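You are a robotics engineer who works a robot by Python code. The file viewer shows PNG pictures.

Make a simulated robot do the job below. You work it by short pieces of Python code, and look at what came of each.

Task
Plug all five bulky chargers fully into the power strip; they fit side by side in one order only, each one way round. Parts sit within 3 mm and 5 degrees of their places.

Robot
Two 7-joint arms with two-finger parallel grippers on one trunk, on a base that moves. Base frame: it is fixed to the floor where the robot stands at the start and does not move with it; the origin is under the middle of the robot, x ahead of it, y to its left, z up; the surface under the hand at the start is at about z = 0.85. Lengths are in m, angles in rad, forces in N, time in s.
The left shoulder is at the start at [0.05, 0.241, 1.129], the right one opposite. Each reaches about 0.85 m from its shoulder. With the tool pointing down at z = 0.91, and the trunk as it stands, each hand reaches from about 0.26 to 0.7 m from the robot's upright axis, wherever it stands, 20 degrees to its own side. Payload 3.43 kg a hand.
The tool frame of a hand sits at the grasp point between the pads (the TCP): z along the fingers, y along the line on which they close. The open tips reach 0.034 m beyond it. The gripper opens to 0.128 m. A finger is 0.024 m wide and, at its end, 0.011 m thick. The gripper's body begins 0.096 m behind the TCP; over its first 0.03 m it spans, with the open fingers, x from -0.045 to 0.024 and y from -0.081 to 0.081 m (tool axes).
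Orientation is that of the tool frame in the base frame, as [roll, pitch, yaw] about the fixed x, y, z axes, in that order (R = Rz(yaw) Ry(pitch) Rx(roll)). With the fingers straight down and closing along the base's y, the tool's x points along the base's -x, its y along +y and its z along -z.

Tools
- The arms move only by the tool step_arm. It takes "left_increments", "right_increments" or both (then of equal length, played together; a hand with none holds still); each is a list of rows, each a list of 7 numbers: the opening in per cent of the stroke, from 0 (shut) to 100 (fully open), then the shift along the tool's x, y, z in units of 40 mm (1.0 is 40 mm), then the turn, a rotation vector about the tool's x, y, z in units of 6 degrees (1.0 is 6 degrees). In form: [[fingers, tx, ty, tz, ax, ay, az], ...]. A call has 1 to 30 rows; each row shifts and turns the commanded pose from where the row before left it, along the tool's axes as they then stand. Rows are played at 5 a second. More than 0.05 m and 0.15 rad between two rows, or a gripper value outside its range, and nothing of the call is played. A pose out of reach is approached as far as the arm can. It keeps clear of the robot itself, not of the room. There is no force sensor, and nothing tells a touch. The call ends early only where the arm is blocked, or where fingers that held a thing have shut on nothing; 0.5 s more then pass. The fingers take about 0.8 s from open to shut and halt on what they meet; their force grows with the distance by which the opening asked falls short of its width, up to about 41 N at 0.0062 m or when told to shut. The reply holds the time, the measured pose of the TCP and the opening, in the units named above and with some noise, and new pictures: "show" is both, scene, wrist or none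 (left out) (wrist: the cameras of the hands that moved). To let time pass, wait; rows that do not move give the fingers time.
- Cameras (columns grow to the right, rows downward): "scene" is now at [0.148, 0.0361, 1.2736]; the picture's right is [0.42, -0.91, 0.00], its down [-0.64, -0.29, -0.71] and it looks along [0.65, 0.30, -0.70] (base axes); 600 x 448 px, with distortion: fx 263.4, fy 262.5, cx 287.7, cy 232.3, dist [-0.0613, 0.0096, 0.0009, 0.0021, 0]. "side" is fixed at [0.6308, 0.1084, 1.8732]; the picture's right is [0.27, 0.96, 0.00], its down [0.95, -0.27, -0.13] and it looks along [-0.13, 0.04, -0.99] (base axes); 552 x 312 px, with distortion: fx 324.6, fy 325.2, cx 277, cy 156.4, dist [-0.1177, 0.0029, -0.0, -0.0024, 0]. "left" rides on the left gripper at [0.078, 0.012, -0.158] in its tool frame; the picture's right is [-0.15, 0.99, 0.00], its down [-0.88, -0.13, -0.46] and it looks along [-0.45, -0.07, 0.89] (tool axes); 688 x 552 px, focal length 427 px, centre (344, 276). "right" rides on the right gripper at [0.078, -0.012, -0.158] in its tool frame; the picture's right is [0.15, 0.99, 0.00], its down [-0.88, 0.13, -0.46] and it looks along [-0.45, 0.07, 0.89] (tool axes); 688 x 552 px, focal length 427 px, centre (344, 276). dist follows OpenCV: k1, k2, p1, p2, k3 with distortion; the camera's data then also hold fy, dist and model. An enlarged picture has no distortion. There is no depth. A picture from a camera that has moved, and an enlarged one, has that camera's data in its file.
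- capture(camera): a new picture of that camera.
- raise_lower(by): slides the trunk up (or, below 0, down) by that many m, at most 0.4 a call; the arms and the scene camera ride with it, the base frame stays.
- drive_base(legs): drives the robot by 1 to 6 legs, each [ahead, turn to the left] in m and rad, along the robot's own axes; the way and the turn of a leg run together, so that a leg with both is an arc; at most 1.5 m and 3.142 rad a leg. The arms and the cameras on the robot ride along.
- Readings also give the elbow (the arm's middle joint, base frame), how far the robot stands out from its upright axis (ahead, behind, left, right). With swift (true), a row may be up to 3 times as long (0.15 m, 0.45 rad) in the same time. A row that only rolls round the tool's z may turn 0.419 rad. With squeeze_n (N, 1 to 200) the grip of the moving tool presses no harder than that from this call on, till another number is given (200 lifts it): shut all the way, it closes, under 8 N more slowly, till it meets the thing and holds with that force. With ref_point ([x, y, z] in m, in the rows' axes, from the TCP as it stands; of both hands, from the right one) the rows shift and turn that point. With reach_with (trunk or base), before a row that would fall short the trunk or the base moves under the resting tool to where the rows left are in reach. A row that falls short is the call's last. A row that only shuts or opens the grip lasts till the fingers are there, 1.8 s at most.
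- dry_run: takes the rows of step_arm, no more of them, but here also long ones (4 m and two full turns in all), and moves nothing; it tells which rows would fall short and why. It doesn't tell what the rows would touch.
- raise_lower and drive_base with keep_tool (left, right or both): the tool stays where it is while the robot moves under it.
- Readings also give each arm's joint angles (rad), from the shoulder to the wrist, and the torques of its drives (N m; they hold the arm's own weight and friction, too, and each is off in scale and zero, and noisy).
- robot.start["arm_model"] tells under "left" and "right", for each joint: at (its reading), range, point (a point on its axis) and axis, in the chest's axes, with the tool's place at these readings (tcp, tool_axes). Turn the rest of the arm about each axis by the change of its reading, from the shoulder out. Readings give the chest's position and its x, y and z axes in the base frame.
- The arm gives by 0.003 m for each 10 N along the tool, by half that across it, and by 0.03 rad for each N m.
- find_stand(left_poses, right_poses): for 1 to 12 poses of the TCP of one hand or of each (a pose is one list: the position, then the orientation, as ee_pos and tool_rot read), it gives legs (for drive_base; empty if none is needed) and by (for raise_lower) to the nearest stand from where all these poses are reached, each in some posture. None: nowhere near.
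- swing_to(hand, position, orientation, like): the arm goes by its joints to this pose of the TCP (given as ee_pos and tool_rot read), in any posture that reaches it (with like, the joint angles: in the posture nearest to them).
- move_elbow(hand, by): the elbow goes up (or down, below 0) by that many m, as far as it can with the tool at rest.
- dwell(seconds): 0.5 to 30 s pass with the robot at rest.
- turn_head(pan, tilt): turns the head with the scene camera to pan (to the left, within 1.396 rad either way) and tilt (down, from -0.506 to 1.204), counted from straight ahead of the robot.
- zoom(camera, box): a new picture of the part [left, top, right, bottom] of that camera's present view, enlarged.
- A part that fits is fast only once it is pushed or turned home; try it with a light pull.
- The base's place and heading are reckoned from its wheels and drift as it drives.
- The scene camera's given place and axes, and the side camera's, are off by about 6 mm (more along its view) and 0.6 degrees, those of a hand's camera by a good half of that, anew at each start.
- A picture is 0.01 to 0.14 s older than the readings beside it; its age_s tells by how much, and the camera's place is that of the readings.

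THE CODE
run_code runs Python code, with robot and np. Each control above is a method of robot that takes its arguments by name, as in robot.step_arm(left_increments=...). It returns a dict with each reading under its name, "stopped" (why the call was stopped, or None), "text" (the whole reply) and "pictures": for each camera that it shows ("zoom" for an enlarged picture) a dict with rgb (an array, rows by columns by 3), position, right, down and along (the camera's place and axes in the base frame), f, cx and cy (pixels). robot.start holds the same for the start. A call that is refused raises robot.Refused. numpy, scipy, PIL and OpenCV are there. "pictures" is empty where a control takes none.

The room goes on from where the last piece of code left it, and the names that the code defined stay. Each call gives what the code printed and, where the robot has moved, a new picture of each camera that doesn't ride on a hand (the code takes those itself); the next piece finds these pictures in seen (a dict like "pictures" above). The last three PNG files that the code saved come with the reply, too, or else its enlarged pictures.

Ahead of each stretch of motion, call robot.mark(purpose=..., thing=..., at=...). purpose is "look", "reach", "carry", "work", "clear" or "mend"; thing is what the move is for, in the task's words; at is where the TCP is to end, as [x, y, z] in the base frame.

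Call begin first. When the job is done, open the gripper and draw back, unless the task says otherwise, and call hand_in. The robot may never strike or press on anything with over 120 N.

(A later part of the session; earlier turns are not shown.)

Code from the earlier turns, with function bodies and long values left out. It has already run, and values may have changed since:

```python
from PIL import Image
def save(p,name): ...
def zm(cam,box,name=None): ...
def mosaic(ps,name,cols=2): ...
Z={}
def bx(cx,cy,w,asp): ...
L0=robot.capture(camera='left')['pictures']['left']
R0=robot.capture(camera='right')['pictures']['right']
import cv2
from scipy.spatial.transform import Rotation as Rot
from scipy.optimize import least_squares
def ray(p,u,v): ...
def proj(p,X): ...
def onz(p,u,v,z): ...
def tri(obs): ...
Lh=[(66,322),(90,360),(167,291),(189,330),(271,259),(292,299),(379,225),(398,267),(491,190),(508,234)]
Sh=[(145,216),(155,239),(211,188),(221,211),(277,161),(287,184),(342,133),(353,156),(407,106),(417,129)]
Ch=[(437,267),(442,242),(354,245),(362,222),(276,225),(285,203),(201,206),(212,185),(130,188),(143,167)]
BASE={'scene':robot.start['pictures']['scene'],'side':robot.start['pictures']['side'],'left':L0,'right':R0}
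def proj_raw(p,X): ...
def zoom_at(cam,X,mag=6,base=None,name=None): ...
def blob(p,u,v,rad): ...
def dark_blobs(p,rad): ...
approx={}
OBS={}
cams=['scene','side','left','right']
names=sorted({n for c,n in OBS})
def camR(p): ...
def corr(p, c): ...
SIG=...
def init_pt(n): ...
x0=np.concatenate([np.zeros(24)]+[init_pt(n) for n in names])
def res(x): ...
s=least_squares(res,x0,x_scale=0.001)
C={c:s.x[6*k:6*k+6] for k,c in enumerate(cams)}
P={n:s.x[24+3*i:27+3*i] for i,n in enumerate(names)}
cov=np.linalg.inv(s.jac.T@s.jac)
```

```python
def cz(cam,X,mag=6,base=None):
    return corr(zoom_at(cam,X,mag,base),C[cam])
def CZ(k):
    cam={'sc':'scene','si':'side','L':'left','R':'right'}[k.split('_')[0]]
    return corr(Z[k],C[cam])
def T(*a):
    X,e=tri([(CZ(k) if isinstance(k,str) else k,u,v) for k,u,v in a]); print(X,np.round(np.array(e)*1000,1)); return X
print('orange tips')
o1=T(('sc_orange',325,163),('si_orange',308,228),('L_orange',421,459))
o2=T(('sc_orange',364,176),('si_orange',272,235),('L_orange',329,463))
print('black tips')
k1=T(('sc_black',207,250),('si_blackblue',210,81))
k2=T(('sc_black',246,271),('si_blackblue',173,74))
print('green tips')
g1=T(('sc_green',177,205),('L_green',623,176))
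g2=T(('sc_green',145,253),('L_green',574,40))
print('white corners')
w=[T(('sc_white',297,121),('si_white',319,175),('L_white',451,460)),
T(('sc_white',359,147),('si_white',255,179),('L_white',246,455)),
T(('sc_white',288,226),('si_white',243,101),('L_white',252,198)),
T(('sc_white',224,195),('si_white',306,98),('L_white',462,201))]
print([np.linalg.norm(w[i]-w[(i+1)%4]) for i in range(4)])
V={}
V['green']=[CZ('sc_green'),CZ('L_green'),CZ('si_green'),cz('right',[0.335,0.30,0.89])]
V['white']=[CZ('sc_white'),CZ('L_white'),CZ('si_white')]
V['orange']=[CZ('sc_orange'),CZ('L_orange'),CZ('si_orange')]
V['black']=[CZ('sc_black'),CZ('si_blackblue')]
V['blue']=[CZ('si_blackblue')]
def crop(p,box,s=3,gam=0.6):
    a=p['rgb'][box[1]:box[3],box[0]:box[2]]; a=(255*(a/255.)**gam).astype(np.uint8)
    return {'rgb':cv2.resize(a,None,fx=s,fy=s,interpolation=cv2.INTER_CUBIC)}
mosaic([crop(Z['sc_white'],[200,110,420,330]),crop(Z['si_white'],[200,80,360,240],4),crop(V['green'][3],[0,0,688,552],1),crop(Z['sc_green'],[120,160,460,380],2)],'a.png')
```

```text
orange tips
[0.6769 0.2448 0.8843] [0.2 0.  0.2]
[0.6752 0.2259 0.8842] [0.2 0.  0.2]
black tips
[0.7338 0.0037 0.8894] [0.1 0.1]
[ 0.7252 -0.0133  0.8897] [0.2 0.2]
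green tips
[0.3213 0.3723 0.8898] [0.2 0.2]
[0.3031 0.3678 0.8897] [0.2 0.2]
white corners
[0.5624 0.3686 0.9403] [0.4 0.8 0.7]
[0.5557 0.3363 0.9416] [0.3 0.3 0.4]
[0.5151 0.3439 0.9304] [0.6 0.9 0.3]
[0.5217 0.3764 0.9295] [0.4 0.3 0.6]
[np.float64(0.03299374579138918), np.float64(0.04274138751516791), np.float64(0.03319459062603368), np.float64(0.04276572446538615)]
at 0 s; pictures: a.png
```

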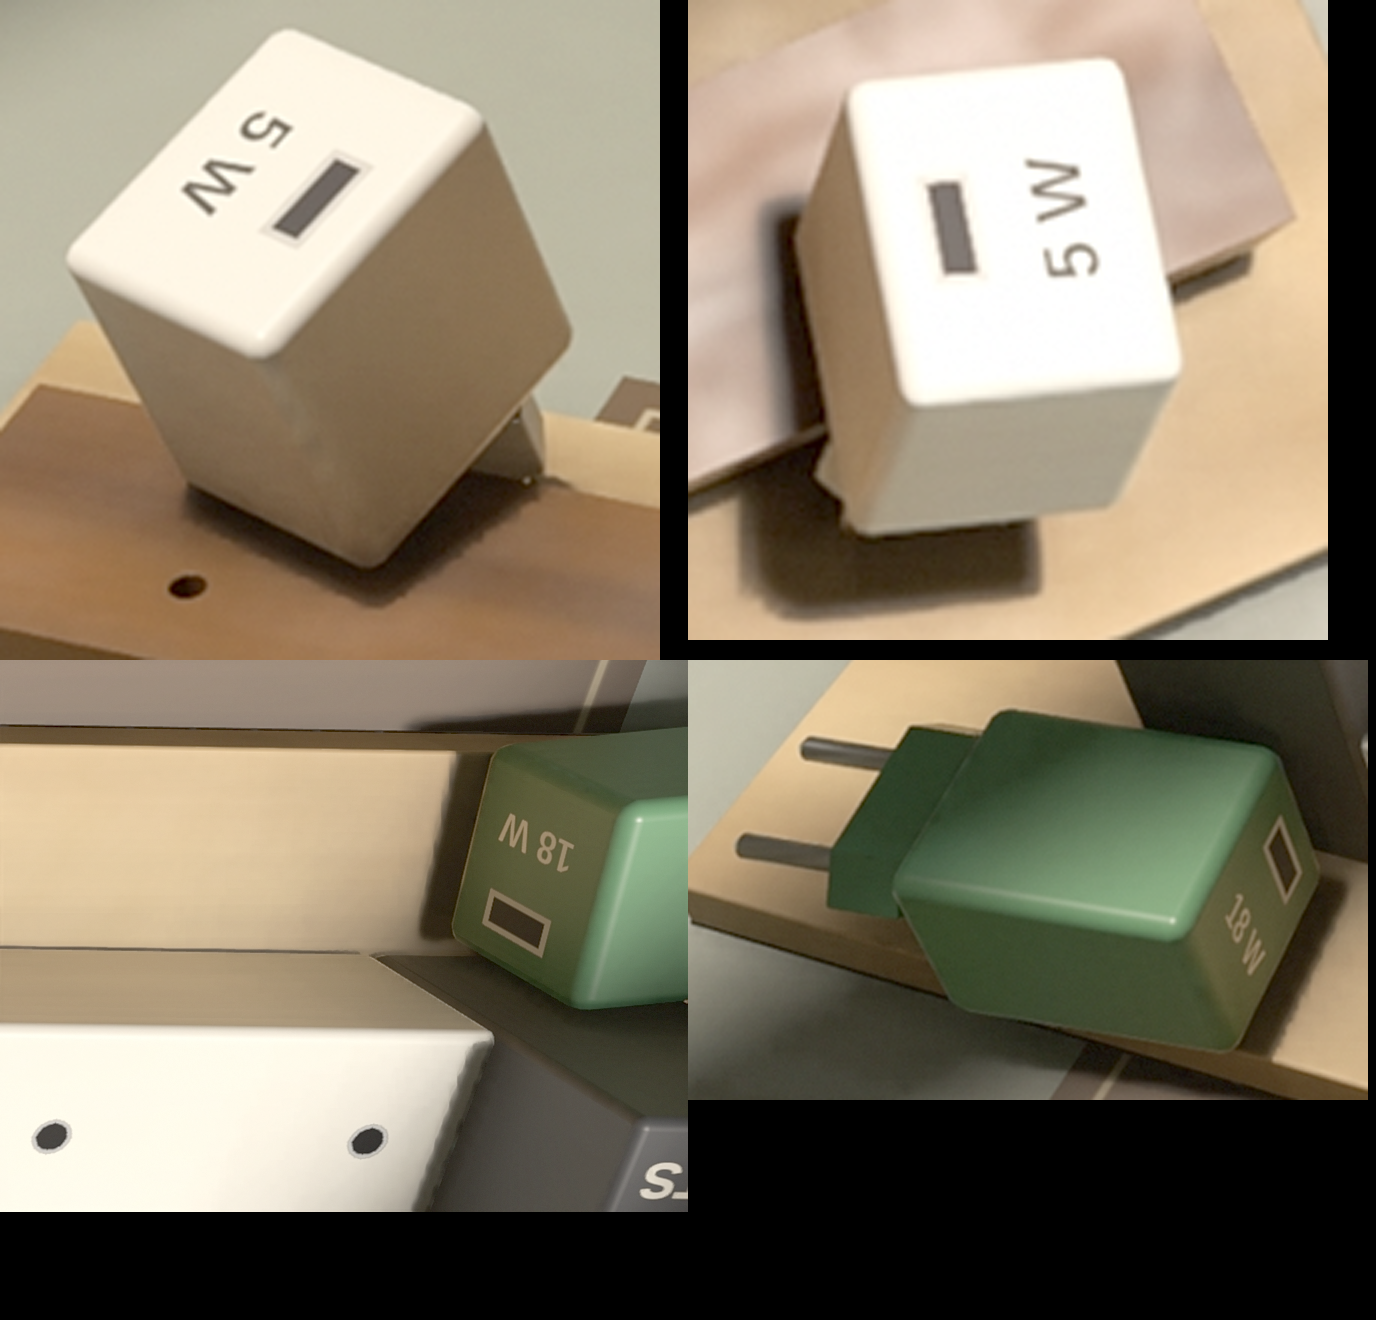

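```python
from scipy.spatial import ConvexHull
from scipy.ndimage import map_coordinates
# charger frame: origin nose face between pins; x long axis, y pin line, z away from pins
KEYS=['a','b','W','Hb','Hn','r','ny','nx','nf','Lp','pr']
DEF=dict(a=.03,b=.015,W=.035,Hb=.04,Hn=.014,r=.003,ny=.0177,nx=.0069,nf=.0115,Lp=.019,pr=.002)
def fib(n):
    i=np.arange(n)+.5; ph=np.arccos(1-2*i/n); th=np.pi*(1+5**.5)*i
    return np.stack([np.cos(th)*np.sin(ph),np.sin(th)*np.sin(ph),np.cos(ph)],1)
_a=np.linspace(0,np.pi/2,6)
OCT=np.unique(np.round([[np.cos(t)*np.cos(e),np.sin(t)*np.cos(e),np.sin(e)] for t in _a for e in _a],6),axis=0)
def parts(d):
    r=d['r'];B=[]
    for sx,x in((-1,-d['a']+r),(1,d['b']-r)):
        for sy in(-1,1):
            for sz,z in((-1,d['Hn']+r),(1,d['Hn']+d['Hb']-r)):
                B.append(np.array([x,sy*(d['W']/2-r),z])+r*OCT*[sx,sy,sz])
    hx=[(0,d['ny']),(d['nx'],d['nf']),(d['nx'],-d['nf']),(0,-d['ny']),(-d['nx'],-d['nf']),(-d['nx'],d['nf'])]
    N=np.array([[x,y,z] for x,y in hx for z in(0,d['Hn']+.001)])
    t=np.linspace(0,2*np.pi,16,endpoint=False)
    out=[np.concatenate(B),N]
    for sy in(-1,1):
        out.append(np.concatenate([np.stack([rr*np.cos(t),sy*.0095+rr*np.sin(t),z+0*t],1) for rr,z in((d['pr'],0),(d['pr'],-d['Lp']+.0012),(d['pr']*.5,-d['Lp']))]))
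    return out
def hull2(p,X):
    uv=proj(p,X)-0.5; h=ConvexHull(uv); return uv[h.vertices],X[h.vertices],h.equations
def sdist(eq,pts): return (pts@eq[:,:2].T+eq[:,2]).max(1)
def world_parts(m): return [X@m['R'].T+m['t'] for X in parts(m['d'])]
def occluded(o,X,eq):
    # segment o->X passes through convex hull eq
    d=X-o; den=d@eq[:,:3].T; num=-(eq[:,:3]@o+eq[:,3]+0.0001)
    with np.errstate(all='ignore'): t=num/den
    t0=np.where(den<0,t,-np.inf).max(1); t1=np.where(den>0,t,np.inf).min(1)
    return (t0<t1)&(t0<1-1e-4)
def samples(p,m,step=3,occ=()):
    WP=world_parts(m); E=[ConvexHull(X).equations for X in WP]; out=[]
    h,w=p['rgb'].shape[:2]
    for k,X in enumerate(WP):
        uv,X3,eq=hull2(p,X); n=len(uv)
        seg=np.roll(uv,-1,0)-uv; ln=np.linalg.norm(seg,axis=1); cs=np.r_[0,np.cumsum(ln)]
        s=np.arange(0,cs[-1],step); i=np.searchsorted(cs,s,side='right')-1; f=((s-cs[i])/ln[i])[:,None]
        q=uv[i]+f*seg[i]; Q=X3[i]*(1-f)+np.roll(X3,-1,0)[i]*f; nr=np.stack([seg[i,1],-seg[i,0]],1)/ln[i,None]
        ok=(q[:,0]>8)&(q[:,0]<w-8)&(q[:,1]>8)&(q[:,1]<h-8)
        for j,e in enumerate(E):
            if j!=k: ok&=~occluded(p['position'],Q,e)
        for e in occ: ok&=~occluded(p['position'],Q,e)
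        if 'mask' in p: ok&=np.array([not any(cv2.pointPolygonTest(np.array(pl,np.float32),(float(a),float(b)),False)>0 for pl in p['mask']) for a,b in q])
        out.append((q[ok],nr[ok]))
    return out
def edgepts(p,m,rng,occ=()):
    if 'g' not in p: p['g']=cv2.GaussianBlur(np.sqrt(p['rgb'].astype(np.float32)+4),(0,0),0.8)
    out=[]; ts=np.arange(-rng,rng+.01,.25)
    for q,nr in samples(p,m,occ=occ):
        if len(q)==0: out.append((q,np.zeros(0)));continue
        pts=q[:,None]+ts[None,:,None]*nr[:,None]
        v=np.stack([map_coordinates(p['g'][...,c],[pts[...,1],pts[...,0]],order=1,mode='nearest') for c in range(3)],-1)
        g=np.linalg.norm(v[:,4:]-v[:,:-4],axis=-1); gw=g*np.exp(-.5*(ts[2:-2]/rng)**2)
        j=gw.argmax(1); gm=g[np.arange(len(j)),j]; ok=(j>0)&(j<g.shape[1]-1)&(gm>0.25)
        out.append((pts[np.arange(len(j)),j+2][ok],np.minimum(gm[ok],1.0)))
    return out
def fit(m,views,free,rngs=(6,4,3,2),pose=True,prior=None,occ=(),verbose=True):
    for rng in rngs:
        EP=[edgepts(p,m,rng,occ) for p in views]
        def mk(x):
            d=dict(m['d']); d.update({k:m['d'][k]+x[6+i] for i,k in enumerate(free)})
            return dict(R=Rot.from_rotvec(x[3:6]*20).as_matrix()@m['R'],t=m['t']+x[:3],d=d)
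        def f(x):
            mm=mk(x); WP=world_parts(mm); r=[x/0.005]
            if not pose: r.append(x[:6]/1e-6)
            if prior: r.append(np.array(prior(mm)))
            for p,ep in zip(views,EP):
                for X,(pts,wt) in zip(WP,ep):
                    if len(pts):
                        e=sdist(hull2(p,X)[2],pts); r.append(wt*np.sign(e)*np.sqrt(np.log1p((e/0.7)**2)))
            return np.concatenate(r)
        s=least_squares(lambda y:f(y*1e-3),np.zeros(6+len(free)),diff_step=None,max_nfev=25,jac='2-point')
        m=mk(s.x*1e-3)
    if verbose: print('rms',np.sqrt(np.mean(s.fun**2)).round(3),len(s.fun),'t',m['t'],{k:round(v*1000,1) for k,v in m['d'].items()}); print(m['R'].T)
    return m
def overlay(p,ms,s=2,pad=30,gam=.7,occ=()):
    if isinstance(ms,dict): ms=[ms]
    q=np.concatenate([a for m in ms for a,b in samples(p,m,step=4,occ=occ)]); h,w=p['rgb'].shape[:2]
    x0,y0=np.maximum(q.min(0)-pad,0).astype(int); x1,y1=np.minimum(q.max(0)+pad,[w,h]).astype(int)
    s=560/max(x1-x0,y1-y0)
    im=crop(p,[x0,y0,x1,y1],s,gam)['rgb']
    for a in q: cv2.circle(im,(int(((a[0]-x0+.5)*s-.5)*16),int(((a[1]-y0+.5)*s-.5)*16)),14,(255,0,255),-1,cv2.LINE_AA,4)
    return {'rgb':im}
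def lying(t1,t2,toward,**kw):
    ey=(t2-t1); ey[2]=0; ey/=np.linalg.norm(ey); ex=np.array([0,0,1.]); ez=np.cross(ex,ey)
    if ez[:2]@toward<0: ey=-ey; ez=-ez
    return dict(R=np.stack([ex,ey,ez],1),t=(t1+t2)/2+ez*.0185,d={**DEF,**kw})
M={}
M['orange']=lying(o1,o2,[-1,0],a=.032,b=.015,Hb=.036,W=.035)
M['black']=lying(k1,k2,[1,0],a=.037,b=.018,Hb=.055,W=.035)
M['green']=lying(g1,g2,[0,-1],a=.022,b=.02,Hb=.046,W=.039)
ex=(w[0]+w[1]-w[2]-w[3]);ex/=np.linalg.norm(ex);ey=w[0]-w[1];ey-=ex*(ey@ex);ey/=np.linalg.norm(ey);ez=np.cross(ex,ey)
M['white']=dict(R=np.stack([ex,ey,ez],1),t=np.mean(w,0)+ex*.01-ez*.056,d={**DEF,'a':.0325,'b':.0125,'W':.036,'Hb':.043})
mosaic([overlay(p,M[n]) for n in ['orange','black'] for p in V[n]],'a.png',3)
mosaic([overlay(p,M[n]) for n in ['green','white'] for p in V[n][:3]],'b.png',3)
```

```text
at 0 s; pictures: a.png, b.png
```

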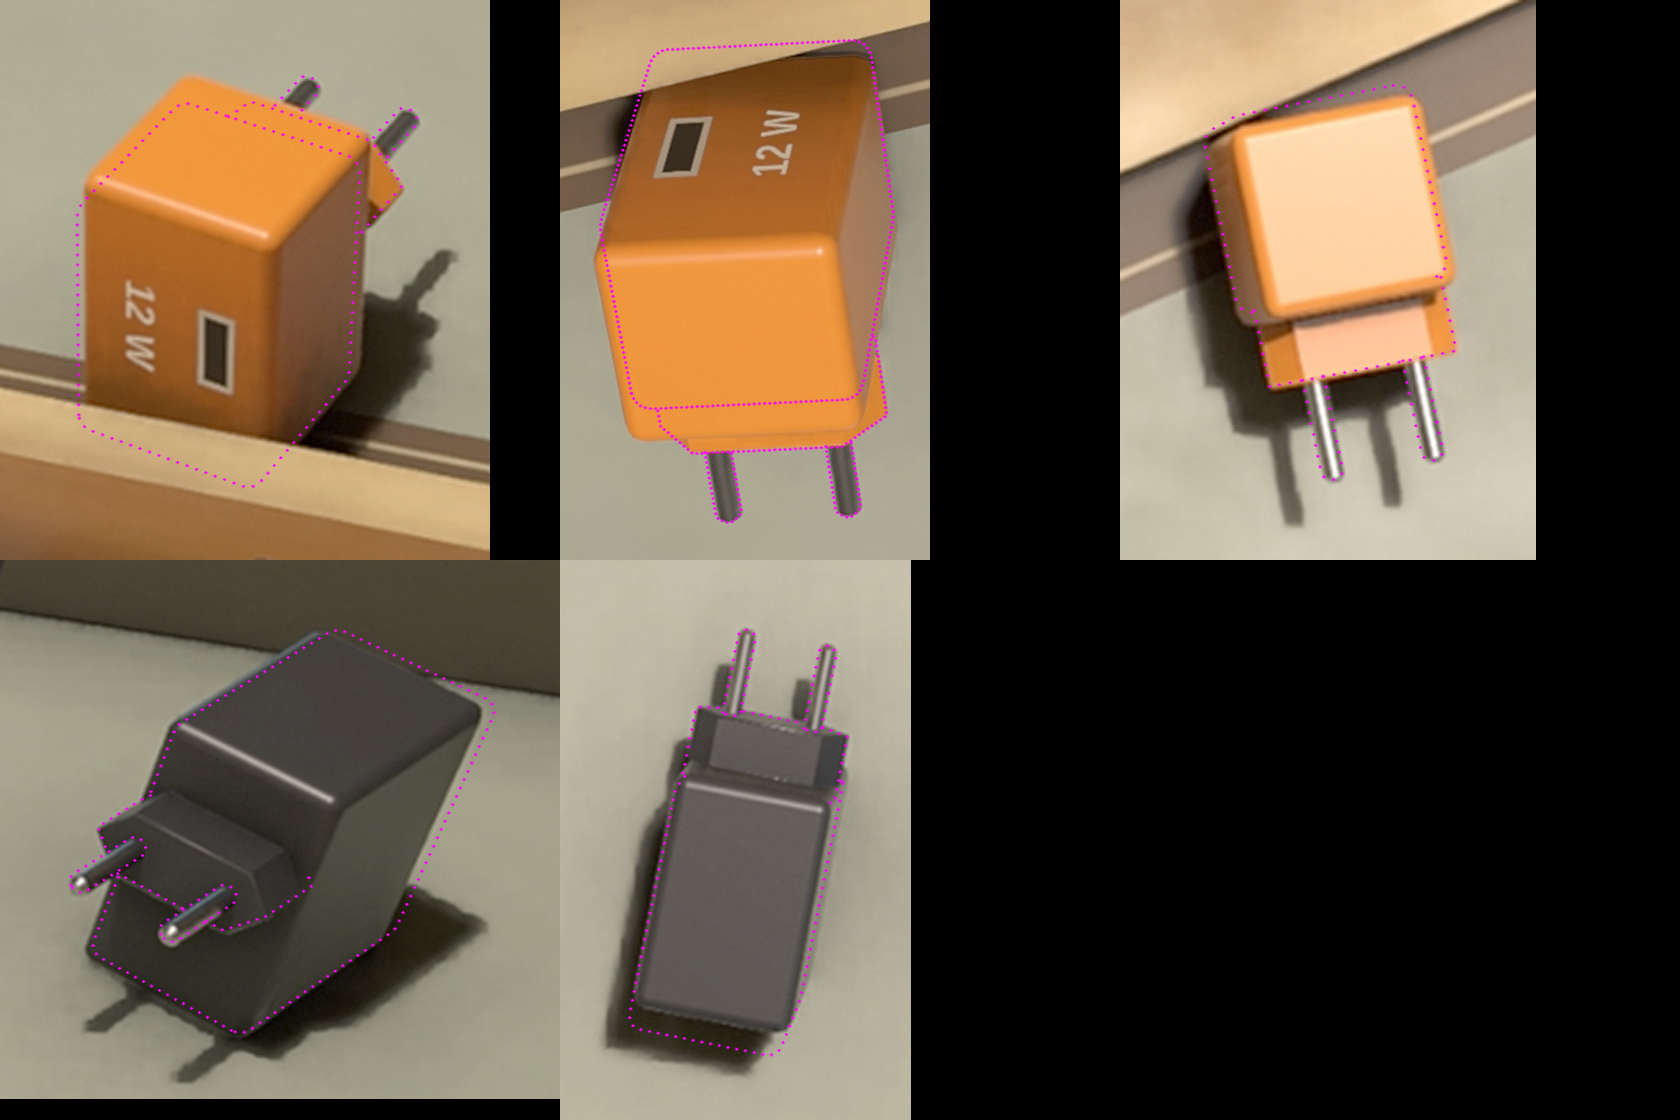

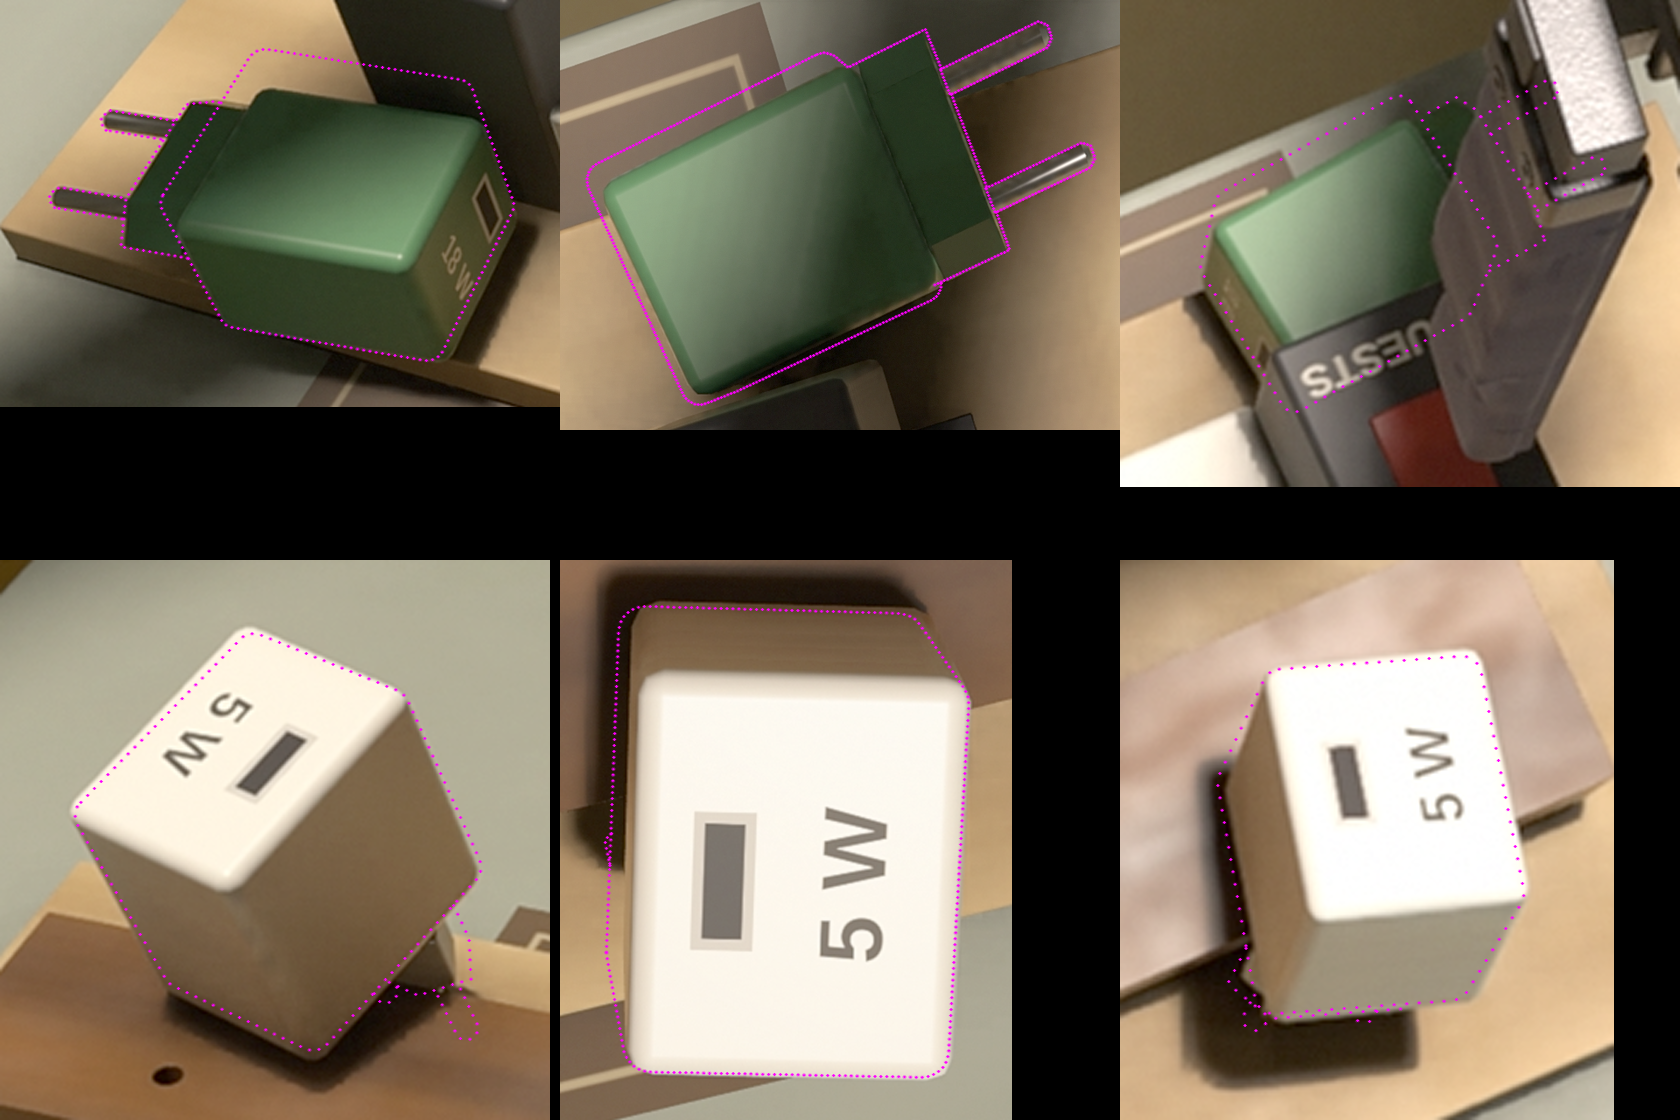

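```python
SP=np.array([P[f's{i}'] for i in range(10)]); S0=SP.mean(0)
U=(SP[8]+SP[9]-SP[0]-SP[1]);U[2]=0;U/=np.linalg.norm(U); Vv=np.array([U[1],-U[0],0]); ZZ=np.array([0,0,1.])
print(S0,U,Vv,np.degrees(np.arctan2(Vv[1],Vv[0])))
def sf(X): d=np.array(X)-S0; return np.round(np.array([d@U,d@Vv,d[2]])*1000,1)
def fs(u,v,z): return S0+(u*U+v*Vv+z*ZZ)/1000
print('board corner near-left',sf(T(('sc_green',111,273),(corr(L0,C['left']),370,11))))
print('board corner far-left',sf(T(('sc_white',228,217),('si_white',405,196),(corr(L0,C['left']),429,286))))
print('rail far-left top',sf(T(('sc_white',211,238),('si_white',351,134),('L_white',622,177))))
print('rail near-left top',sf(T(('sc_white',155,309),('si_white',314,53),('L_rail',653,176))))
print('rail near-left bottom',sf(T(('sc_white',168,351),('L_rail',650,165))))
print('mat corner',sf(T(('sc_white',407,236),('si_white',296,294))))
print('fuse top corners')
print(sf(T(('R_strip',119,199),('si_strip',95,199),('sc_strip',484,281))))
print(sf(T(('R_strip',113,303),('si_strip',122,279))))
print(sf(T(('R_strip',30,302),('si_strip',71,298),('sc_strip',567,216))))
print('switch top corners')
print(sf(T(('L_strip',499,140),('sc_green',428,135),('si_green',236,167))))
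print(sf(T(('L_strip',598,106),('sc_green',311,100))))
for k,u,v in [('L_strip',66,410),('R_strip',116,174),('sc_strip',102,202),('R_strip',621,181),('R_strip',588,278),('sc_green',462,200),('sc_green',539,74)]: print(k,sf(onz(CZ(k),u,v,S0[2])))
```

```text
[0.3974 0.1705 0.9014] [-0.1291  0.9916  0.    ] [0.9916 0.1291 0.    ] 7.415704943671198
[0.3038 0.3954 0.8622] [0.6 0.6]
board corner near-left [235.1 -63.8 -39.2]
[0.5801 0.4297 0.864 ] [0.3 0.3 0.5]
board corner far-left [233.4 214.6 -37.3]
[0.542  0.4058 0.8867] [0.4 0.4 0.3]
rail far-left top [214.7 173.7 -14.7]
[0.4951 0.3997 0.8863] [0.3 0.3 0.1]
rail near-left top [214.7 126.4 -15. ]
[0.4966 0.4003 0.8629] [0.2 0.2]
rail near-left bottom [215.1 128.  -38.5]
[0.6146 0.36   0.8523] [0.1 0.1]
mat corner [159.9 239.8 -49.1]
fuse top corners
[0.3869 0.0354 0.9278] [1.3 0.6 1.3]
[-132.6  -27.9   26.5]
[0.4463 0.0413 0.9266] [2.9 2.9]
[-134.5   31.8   25.2]
[0.4506 0.0017 0.9283] [1.4 1.3 0.4]
[-174.2   30.9   27. ]
switch top corners
[0.3534 0.2873 0.9309] [0.9 0.9 1.6]
[121.5 -28.6  29.6]
[0.3483 0.3282 0.9322] [0.8 0.8]
[162.7 -28.4  30.9]
L_strip [-130.5   28.     0. ]
R_strip [-131.7  -27.8    0. ]
sc_strip [117.3 -26.2   0. ]
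R_strip [118.  -28.2   0. ]
R_strip [120.1  27.4   0. ]
sc_green [118.2 -28.2   0. ]
sc_green [120.   26.4   0. ]
at 0 s; pictures: none, as the robot has not moved
```

```python
import itertools
def sbox(u0,u1,v0,v1,z0,z1): return np.array([fs(u,v,z) for u in(u0,u1) for v in(v0,v1) for z in(z0,z1)])
ENV={'board':sbox(-234,234,-63,214.6,-49,-37.5),'rail':sbox(-215,214.7,126.5,173.7,-38,-14.5),'strip':sbox(-132,120,-28.2,28.2,-38,0),
     'fuse':sbox(-175,-132,-29.5,29.5,-38,29.5),'switch':sbox(120,163.5,-29.5,29.5,-38,30)}
OCC=[ConvexHull(X).equations for X in ENV.values()]
V['green'][2]['mask']=[[(330,20),(552,0),(552,130),(385,130),(340,215),(300,215),(296,130)]]
M['orange']['d'].update(a=.0315,b=.021,Hb=.034,W=.035)
M['black']['d'].update(Hb=.050)
M['green']['d'].update(a=.026,b=.011,Hb=.044,W=.038)
M['white']['d'].update(W=.0355,Hb=.044)
flat=lambda m:list(m['R'][:2,0]/0.001)
fr=['a','b','W','Hb','Hn','r','ny','nx','nf','Lp','pr']
for n in ['orange','black','green']:
    print(n); M[n]=fit(M[n],V[n],fr,rngs=(8,5,3,2,2),occ=OCC,prior=flat if n!='orange' else None)
mosaic([overlay(p,M[n],occ=OCC) for n in ['orange','black','green'] for p in V[n]],'a.png',3)
```

```text
orange
rms 0.442 785 t [0.6581 0.2369 0.8834] {'a': np.float64(32.0), 'b': np.float64(20.2), 'W': np.float64(36.0), 'Hb': np.float64(36.2), 'Hn': np.float64(11.8), 'r': np.float64(3.4), 'ny': np.float64(17.8), 'nx': np.float64(6.9), 'nf': np.float64(11.9), 'Lp': np.float64(19.2), 'pr': np.float64(1.8)}
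[[-0.0015  0.0027  1.    ]
 [ 0.0866  0.9962 -0.0025]
 [-0.9962  0.0866 -0.0017]]
black
rms 0.515 451 t [ 0.7459 -0.0132  0.8887] {'a': np.float64(36.5), 'b': np.float64(21.3), 'W': np.float64(33.8), 'Hb': np.float64(53.6), 'Hn': np.float64(10.2), 'r': np.float64(2.4), 'ny': np.float64(17.9), 'nx': np.float64(7.0), 'nf': np.float64(12.1), 'Lp': np.float64(18.9), 'pr': np.float64(2.1)}
[[ 0.0002  0.0009  1.    ]
 [-0.4594 -0.8882  0.0009]
 [ 0.8882 -0.4594  0.0002]]
green
rms 0.4 1059 t [0.317  0.3517 0.8901] {'a': np.float64(24.6), 'b': np.float64(5.1), 'W': np.float64(32.6), 'Hb': np.float64(42.3), 'Hn': np.float64(13.8), 'r': np.float64(-1.7), 'ny': np.float64(17.8), 'nx': np.float64(6.4), 'nf': np.float64(11.8), 'Lp': np.float64(19.0), 'pr': np.float64(2.0)}
[[ 0.0008  0.0008  1.    ]
 [-0.9685 -0.2488  0.001 ]
 [ 0.2488 -0.9685  0.0005]]
at 0 s; pictures: a.png
```

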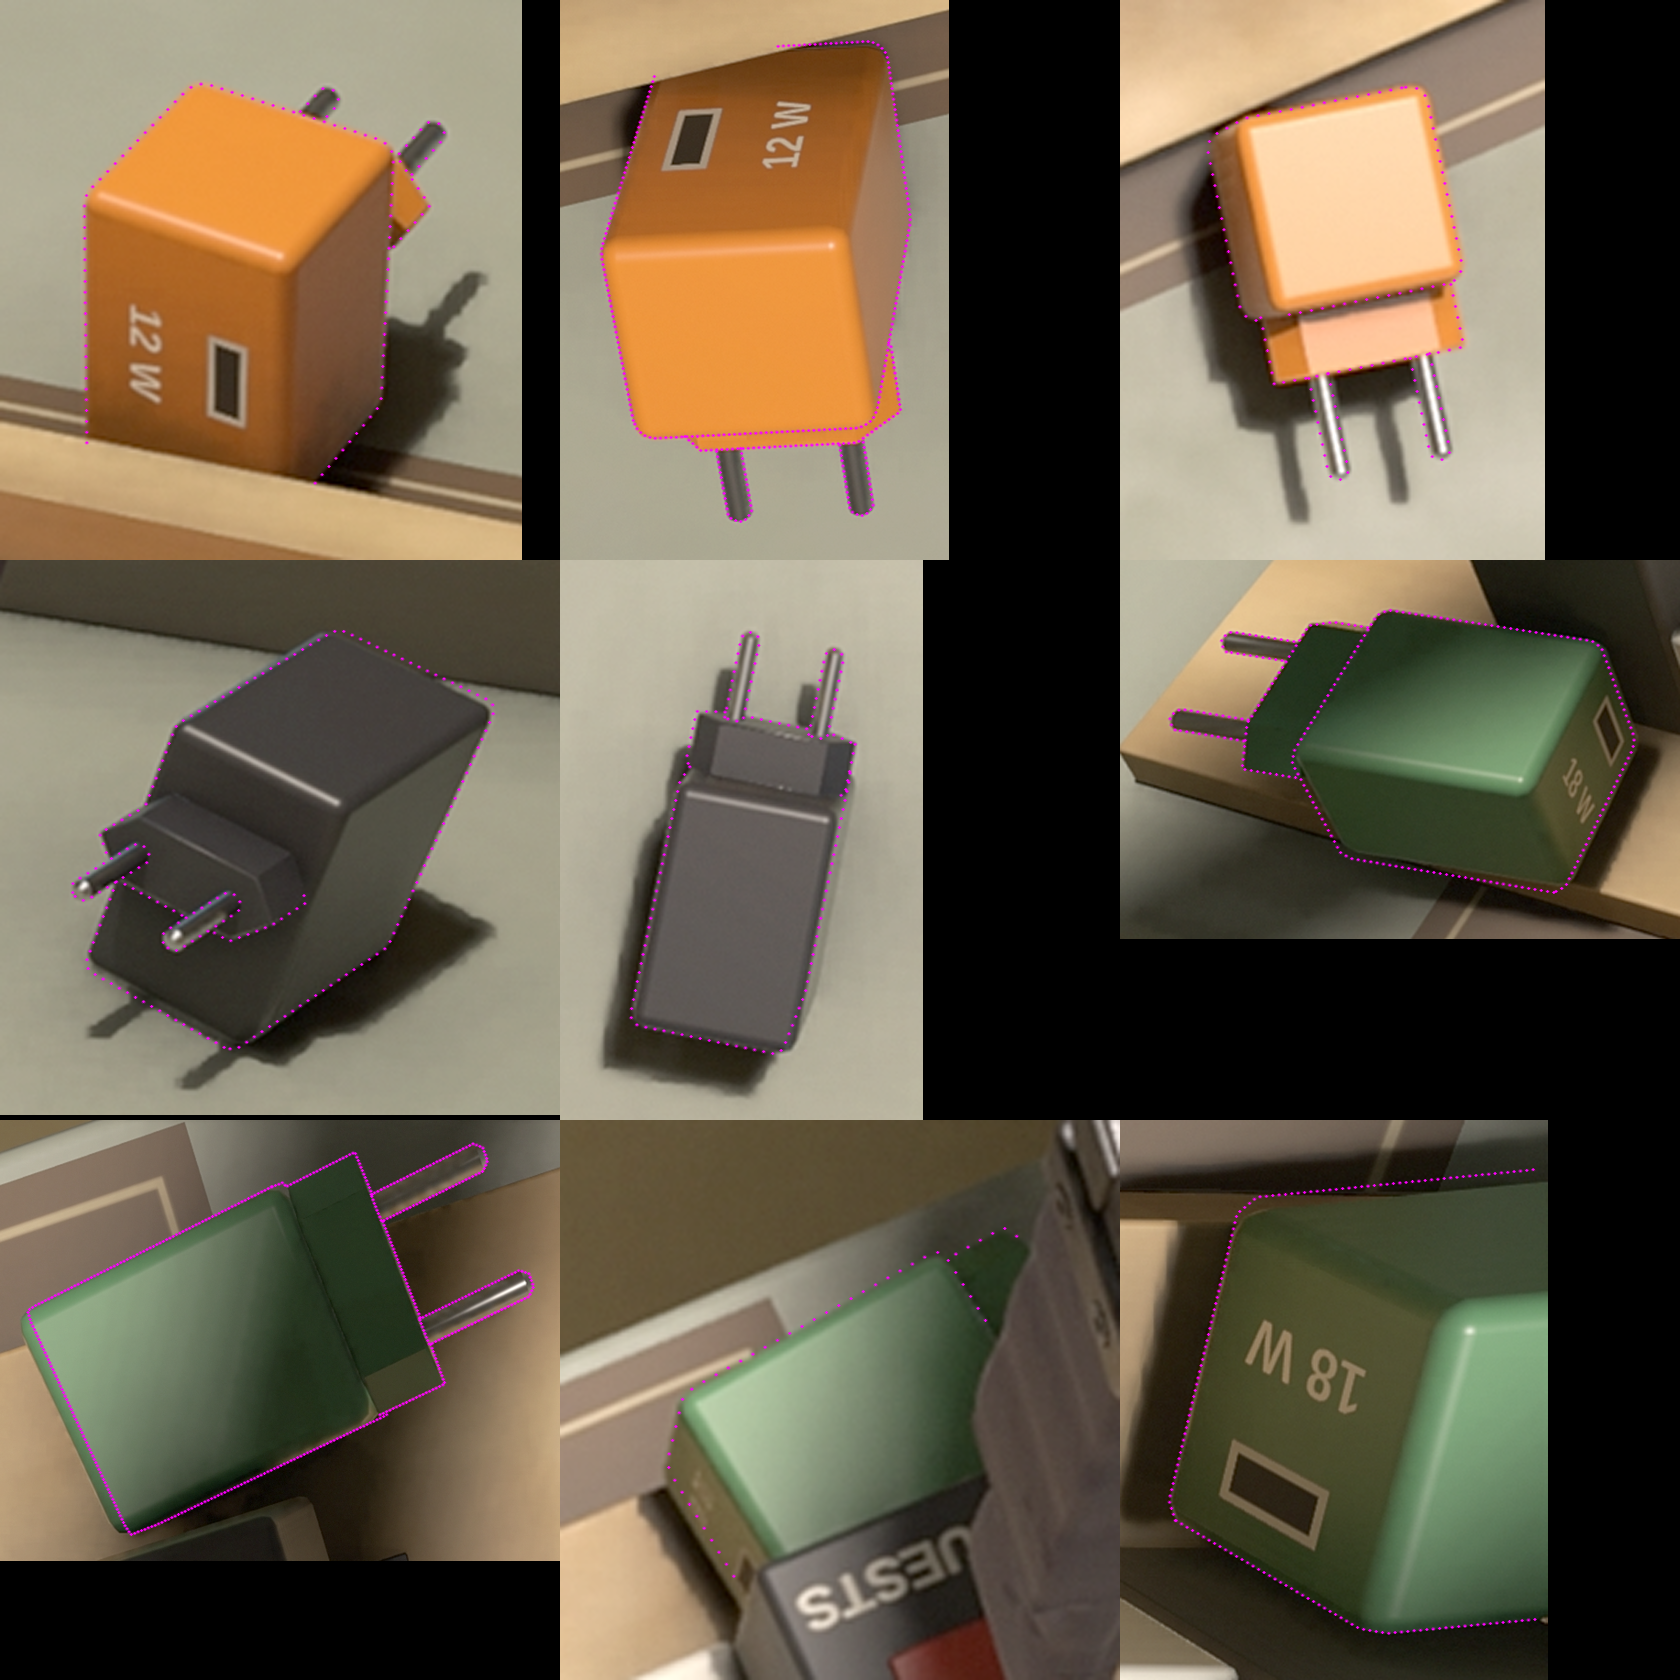

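```python
COM=dict(Hn=.012,r=.003,ny=.01775,nx=.0069,nf=.0119,Lp=.019,pr=.002)
DEF.update(COM)
for n in M: M[n]['d'].update(COM)
M['green']['d'].update(a=.026,b=.009,Hb=.045,W=.036)
M['black']['d'].update(Hb=.052,W=.036,a=.037,b=.019)
V['black'][0]['mask']=[[(318,120),(400,130),(400,168),(372,160),(318,142)]]
M['white']['t']=M['white']['t']+M['white']['R'][:,2]*.002
fr=['a','b','W','Hb']
for n in ['orange','black','green','white']:
    print(n); M[n]=fit(M[n],V[n],fr,rngs=(6,4,3,2,2),occ=OCC,prior=flat if n not in('orange','white') else None)
q=V['blue'][0]
b1=onz(q,360,53,.885);b2=onz(q,394,44,.885)
M['blue']=lying(b1,b2,[1,0],a=.03,b=.015,Hb=.042,W=.036)
ZT=M['black']['t'][2]-M['black']['d']['a']; print('table',ZT)
M['blue']=fit(M['blue'],V['blue'],['a','b','Hb'],rngs=(6,4,3,2,2),prior=lambda m:flat(m)+[(m['t'][2]-m['d']['a']-ZT)/1e-4])
mosaic([overlay(p,M[n],occ=OCC) for n in ['white','black','blue','green'] for p in V[n]][:9],'a.png',3)
```

```text
orange
rms 0.491 760 t [0.6582 0.2369 0.8833] {'a': np.float64(31.8), 'b': np.float64(20.2), 'W': np.float64(35.8), 'Hb': np.float64(36.0), 'Hn': 12.0, 'r': 3.0, 'ny': 17.8, 'nx': 6.9, 'nf': 11.9, 'Lp': 19.0, 'pr': 2.0}
[[-0.0042  0.0027  1.    ]
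 [ 0.086   0.9963 -0.0024]
 [-0.9963  0.086  -0.0045]]
black
rms 0.51 427 t [ 0.7459 -0.0131  0.8886] {'a': np.float64(37.6), 'b': np.float64(20.1), 'W': np.float64(35.2), 'Hb': np.float64(52.2), 'Hn': 12.0, 'r': 3.0, 'ny': 17.8, 'nx': 6.9, 'nf': 11.9, 'Lp': 19.0, 'pr': 2.0}
[[-0.0006 -0.0007  1.    ]
 [-0.4505 -0.8928 -0.0009]
 [ 0.8928 -0.4505  0.0002]]
green
rms 0.477 1067 t [0.317  0.3517 0.89  ] {'a': np.float64(24.8), 'b': np.float64(9.0), 'W': np.float64(36.1), 'Hb': np.float64(45.8), 'Hn': 12.0, 'r': 3.0, 'ny': 17.8, 'nx': 6.9, 'nf': 11.9, 'Lp': 19.0, 'pr': 2.0}
[[ 0.0022  0.0005  1.    ]
 [-0.9685 -0.2489  0.0023]
 [ 0.2489 -0.9685 -0.    ]]
white
rms 0.404 674 t [0.5628 0.3517 0.8833] {'a': np.float64(32.9), 'b': np.float64(12.4), 'W': np.float64(35.7), 'Hb': np.float64(46.6), 'Hn': 12.0, 'r': 3.0, 'ny': 17.8, 'nx': 6.9, 'nf': 11.9, 'Lp': 19.0, 'pr': 2.0}
[[ 0.95   -0.1706  0.2615]
 [ 0.1782  0.984  -0.0056]
 [-0.2564  0.0519  0.9652]]
table 0.8510471783036311
rms 0.339 190 t [0.7589 0.0893 0.894 ] {'a': np.float64(43.0), 'b': np.float64(18.8), 'W': 36.0, 'Hb': np.float64(39.3), 'Hn': 12.0, 'r': 3.0, 'ny': 17.8, 'nx': 6.9, 'nf': 11.9, 'Lp': 19.0, 'pr': 2.0}
[[ 0.      0.0001  1.    ]
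 [-0.0453 -0.999   0.0001]
 [ 0.999  -0.0453 -0.    ]]
at 0 s; pictures: a.png
```

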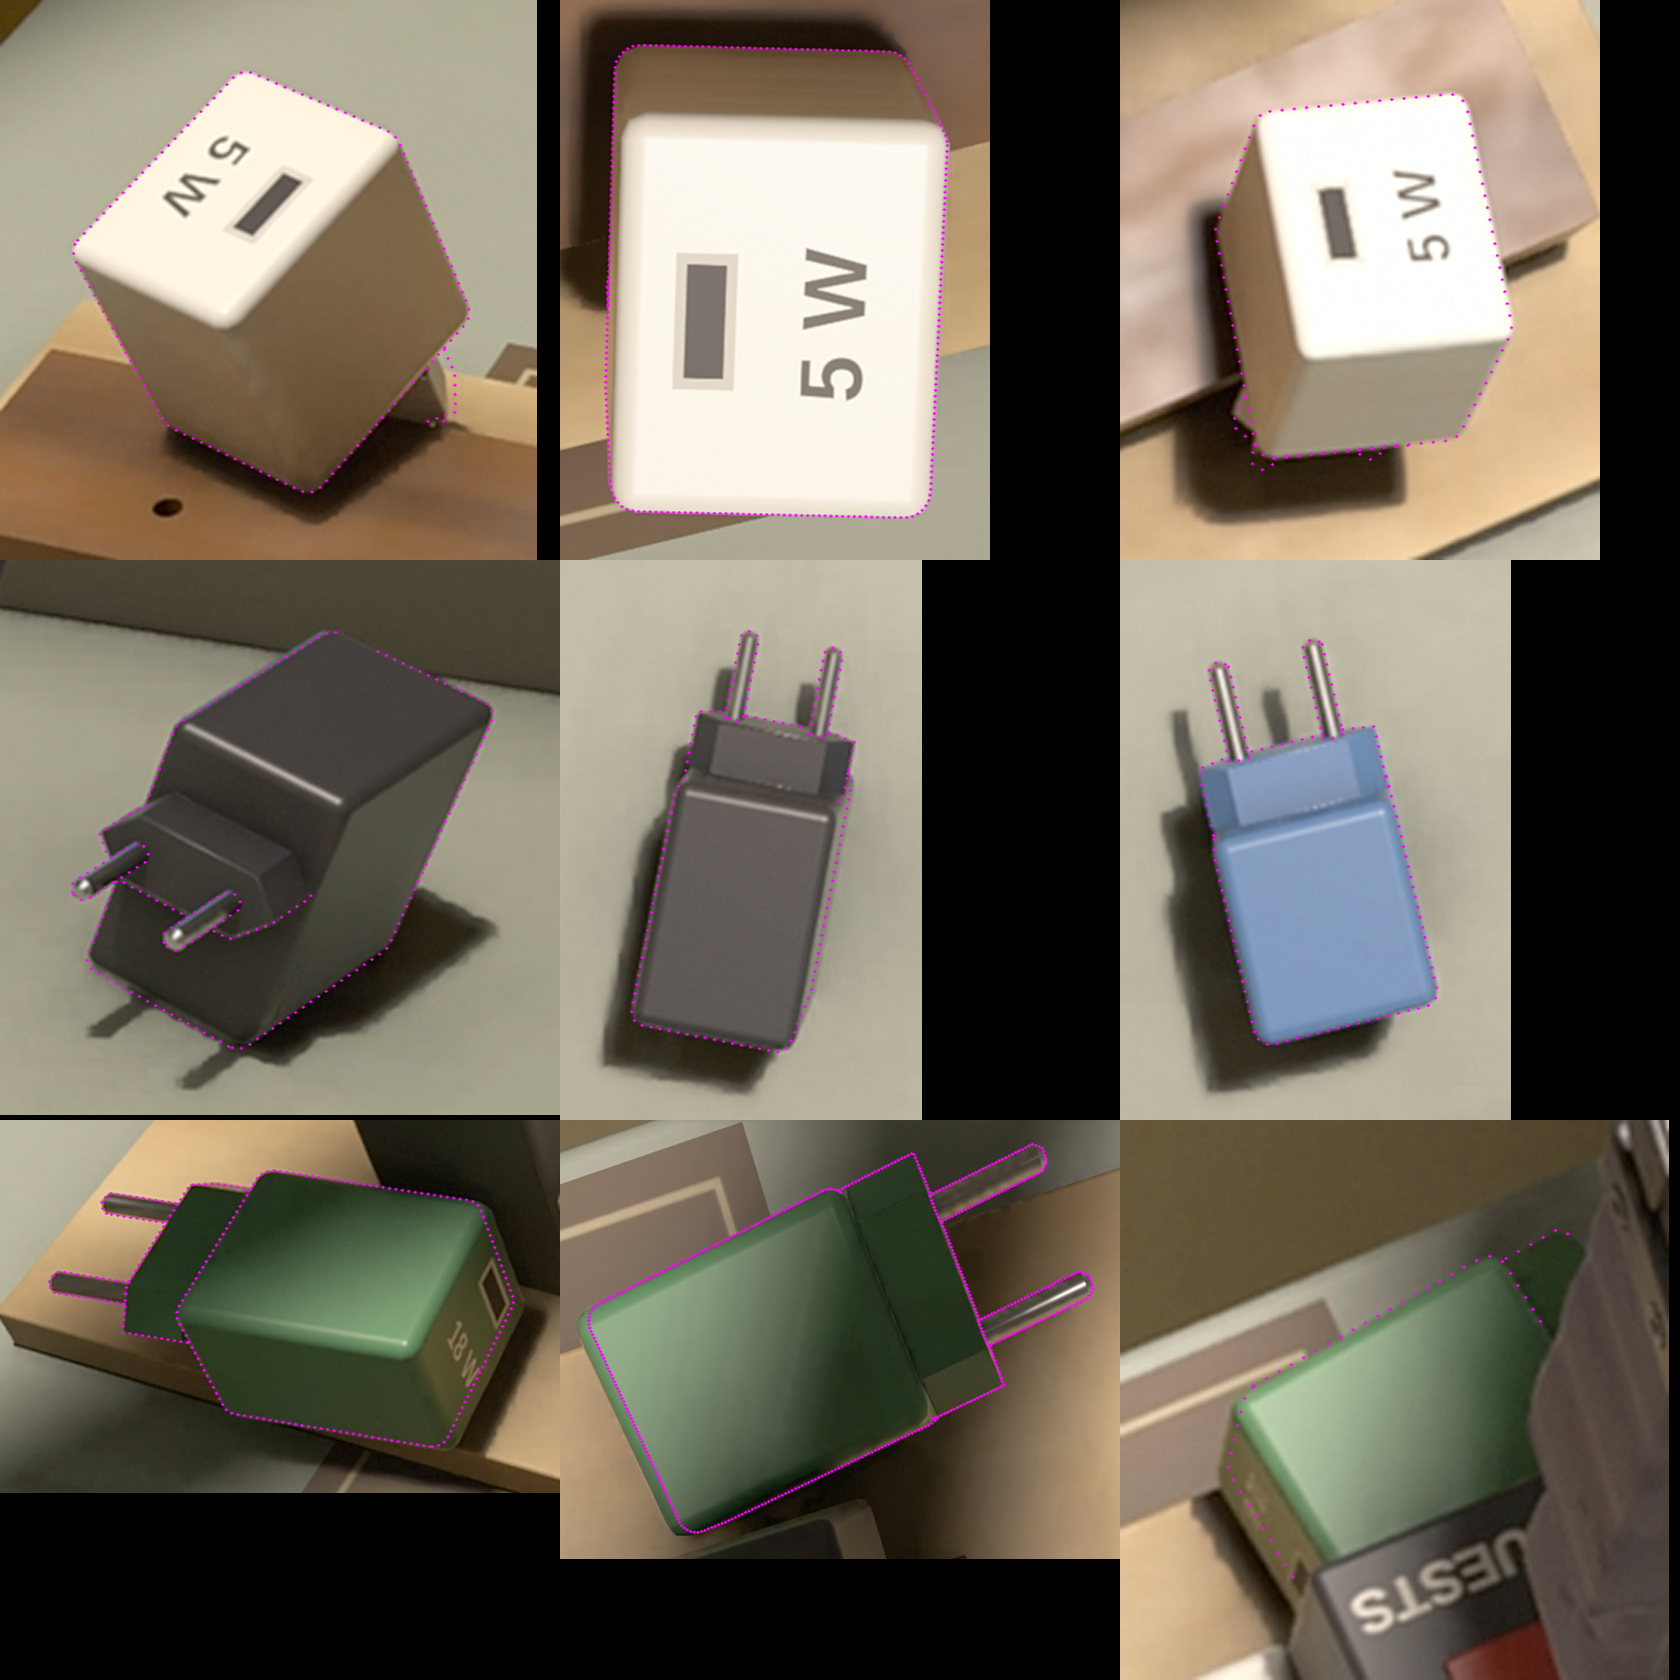

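```python
M['green']['d'].update(Hb=.0478,a=.0255)
M['green']=fit(M['green'],V['green'],fr,rngs=(4,3,2,2),occ=OCC,prior=flat)
m=M['white']; m['t']=m['t']-m['R'][:,0]*.002; m['d']['a']-=.002; m['d']['b']+=.002
M['white']=fit(m,V['white'],fr,rngs=(3,2,2),occ=OCC)
full_side=cz('side',[0.6,0.1,0.85],1.01)
gl=cz('side',[0.4177,0.3553,1.22],3); gr=cz('side',[0.3025,-0.0273,1.22],3)
sl=cz('scene',[0.4177,0.3553,1.19],2.5)
mosaic([crop(p,[0,0,700,700],1.3,.7) for p in [full_side,gl,gr,sl]],'a.png')
for nm,a in dict(a=(0,129),b=(549,194)).items(): pass
print('wall base',sf(onz(CZ('sc_black'),172,130,ZT)),sf(onz(CZ('sc_black'),598,198,ZT)),onz(CZ('sc_black'),172,130,ZT))
for n in M: print(n,sf(M[n]['t']))
```

```text
rms 0.505 1233 t [0.3169 0.3517 0.89  ] {'a': np.float64(25.1), 'b': np.float64(9.1), 'W': np.float64(36.0), 'Hb': np.float64(47.9), 'Hn': 12.0, 'r': 3.0, 'ny': 17.8, 'nx': 6.9, 'nf': 11.9, 'Lp': 19.0, 'pr': 2.0}
[[-0.0003  0.0003  1.    ]
 [-0.9687 -0.2483 -0.0002]
 [ 0.2483 -0.9687  0.0004]]
rms 0.396 669 t [0.5608 0.3521 0.8828] {'a': np.float64(30.8), 'b': np.float64(14.5), 'W': np.float64(35.7), 'Hb': np.float64(46.6), 'Hn': 12.0, 'r': 3.0, 'ny': 17.8, 'nx': 6.9, 'nf': 11.9, 'Lp': 19.0, 'pr': 2.0}
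[[ 0.9501 -0.1704  0.2614]
 [ 0.1779  0.984  -0.005 ]
 [-0.2564  0.0513  0.9652]]
wall base [-202.8  471.7  -50.3] [-400.8  470.   -50.3] [0.8913 0.0303 0.851 ]
orange [ 32.2 267.2 -18. ]
black [-227.   321.9  -12.7]
green [190.1 -56.4 -11.4]
white [159.  185.5 -18.6]
blue [-127.1  348.    -7.3]
at 0 s; pictures: a.png
```

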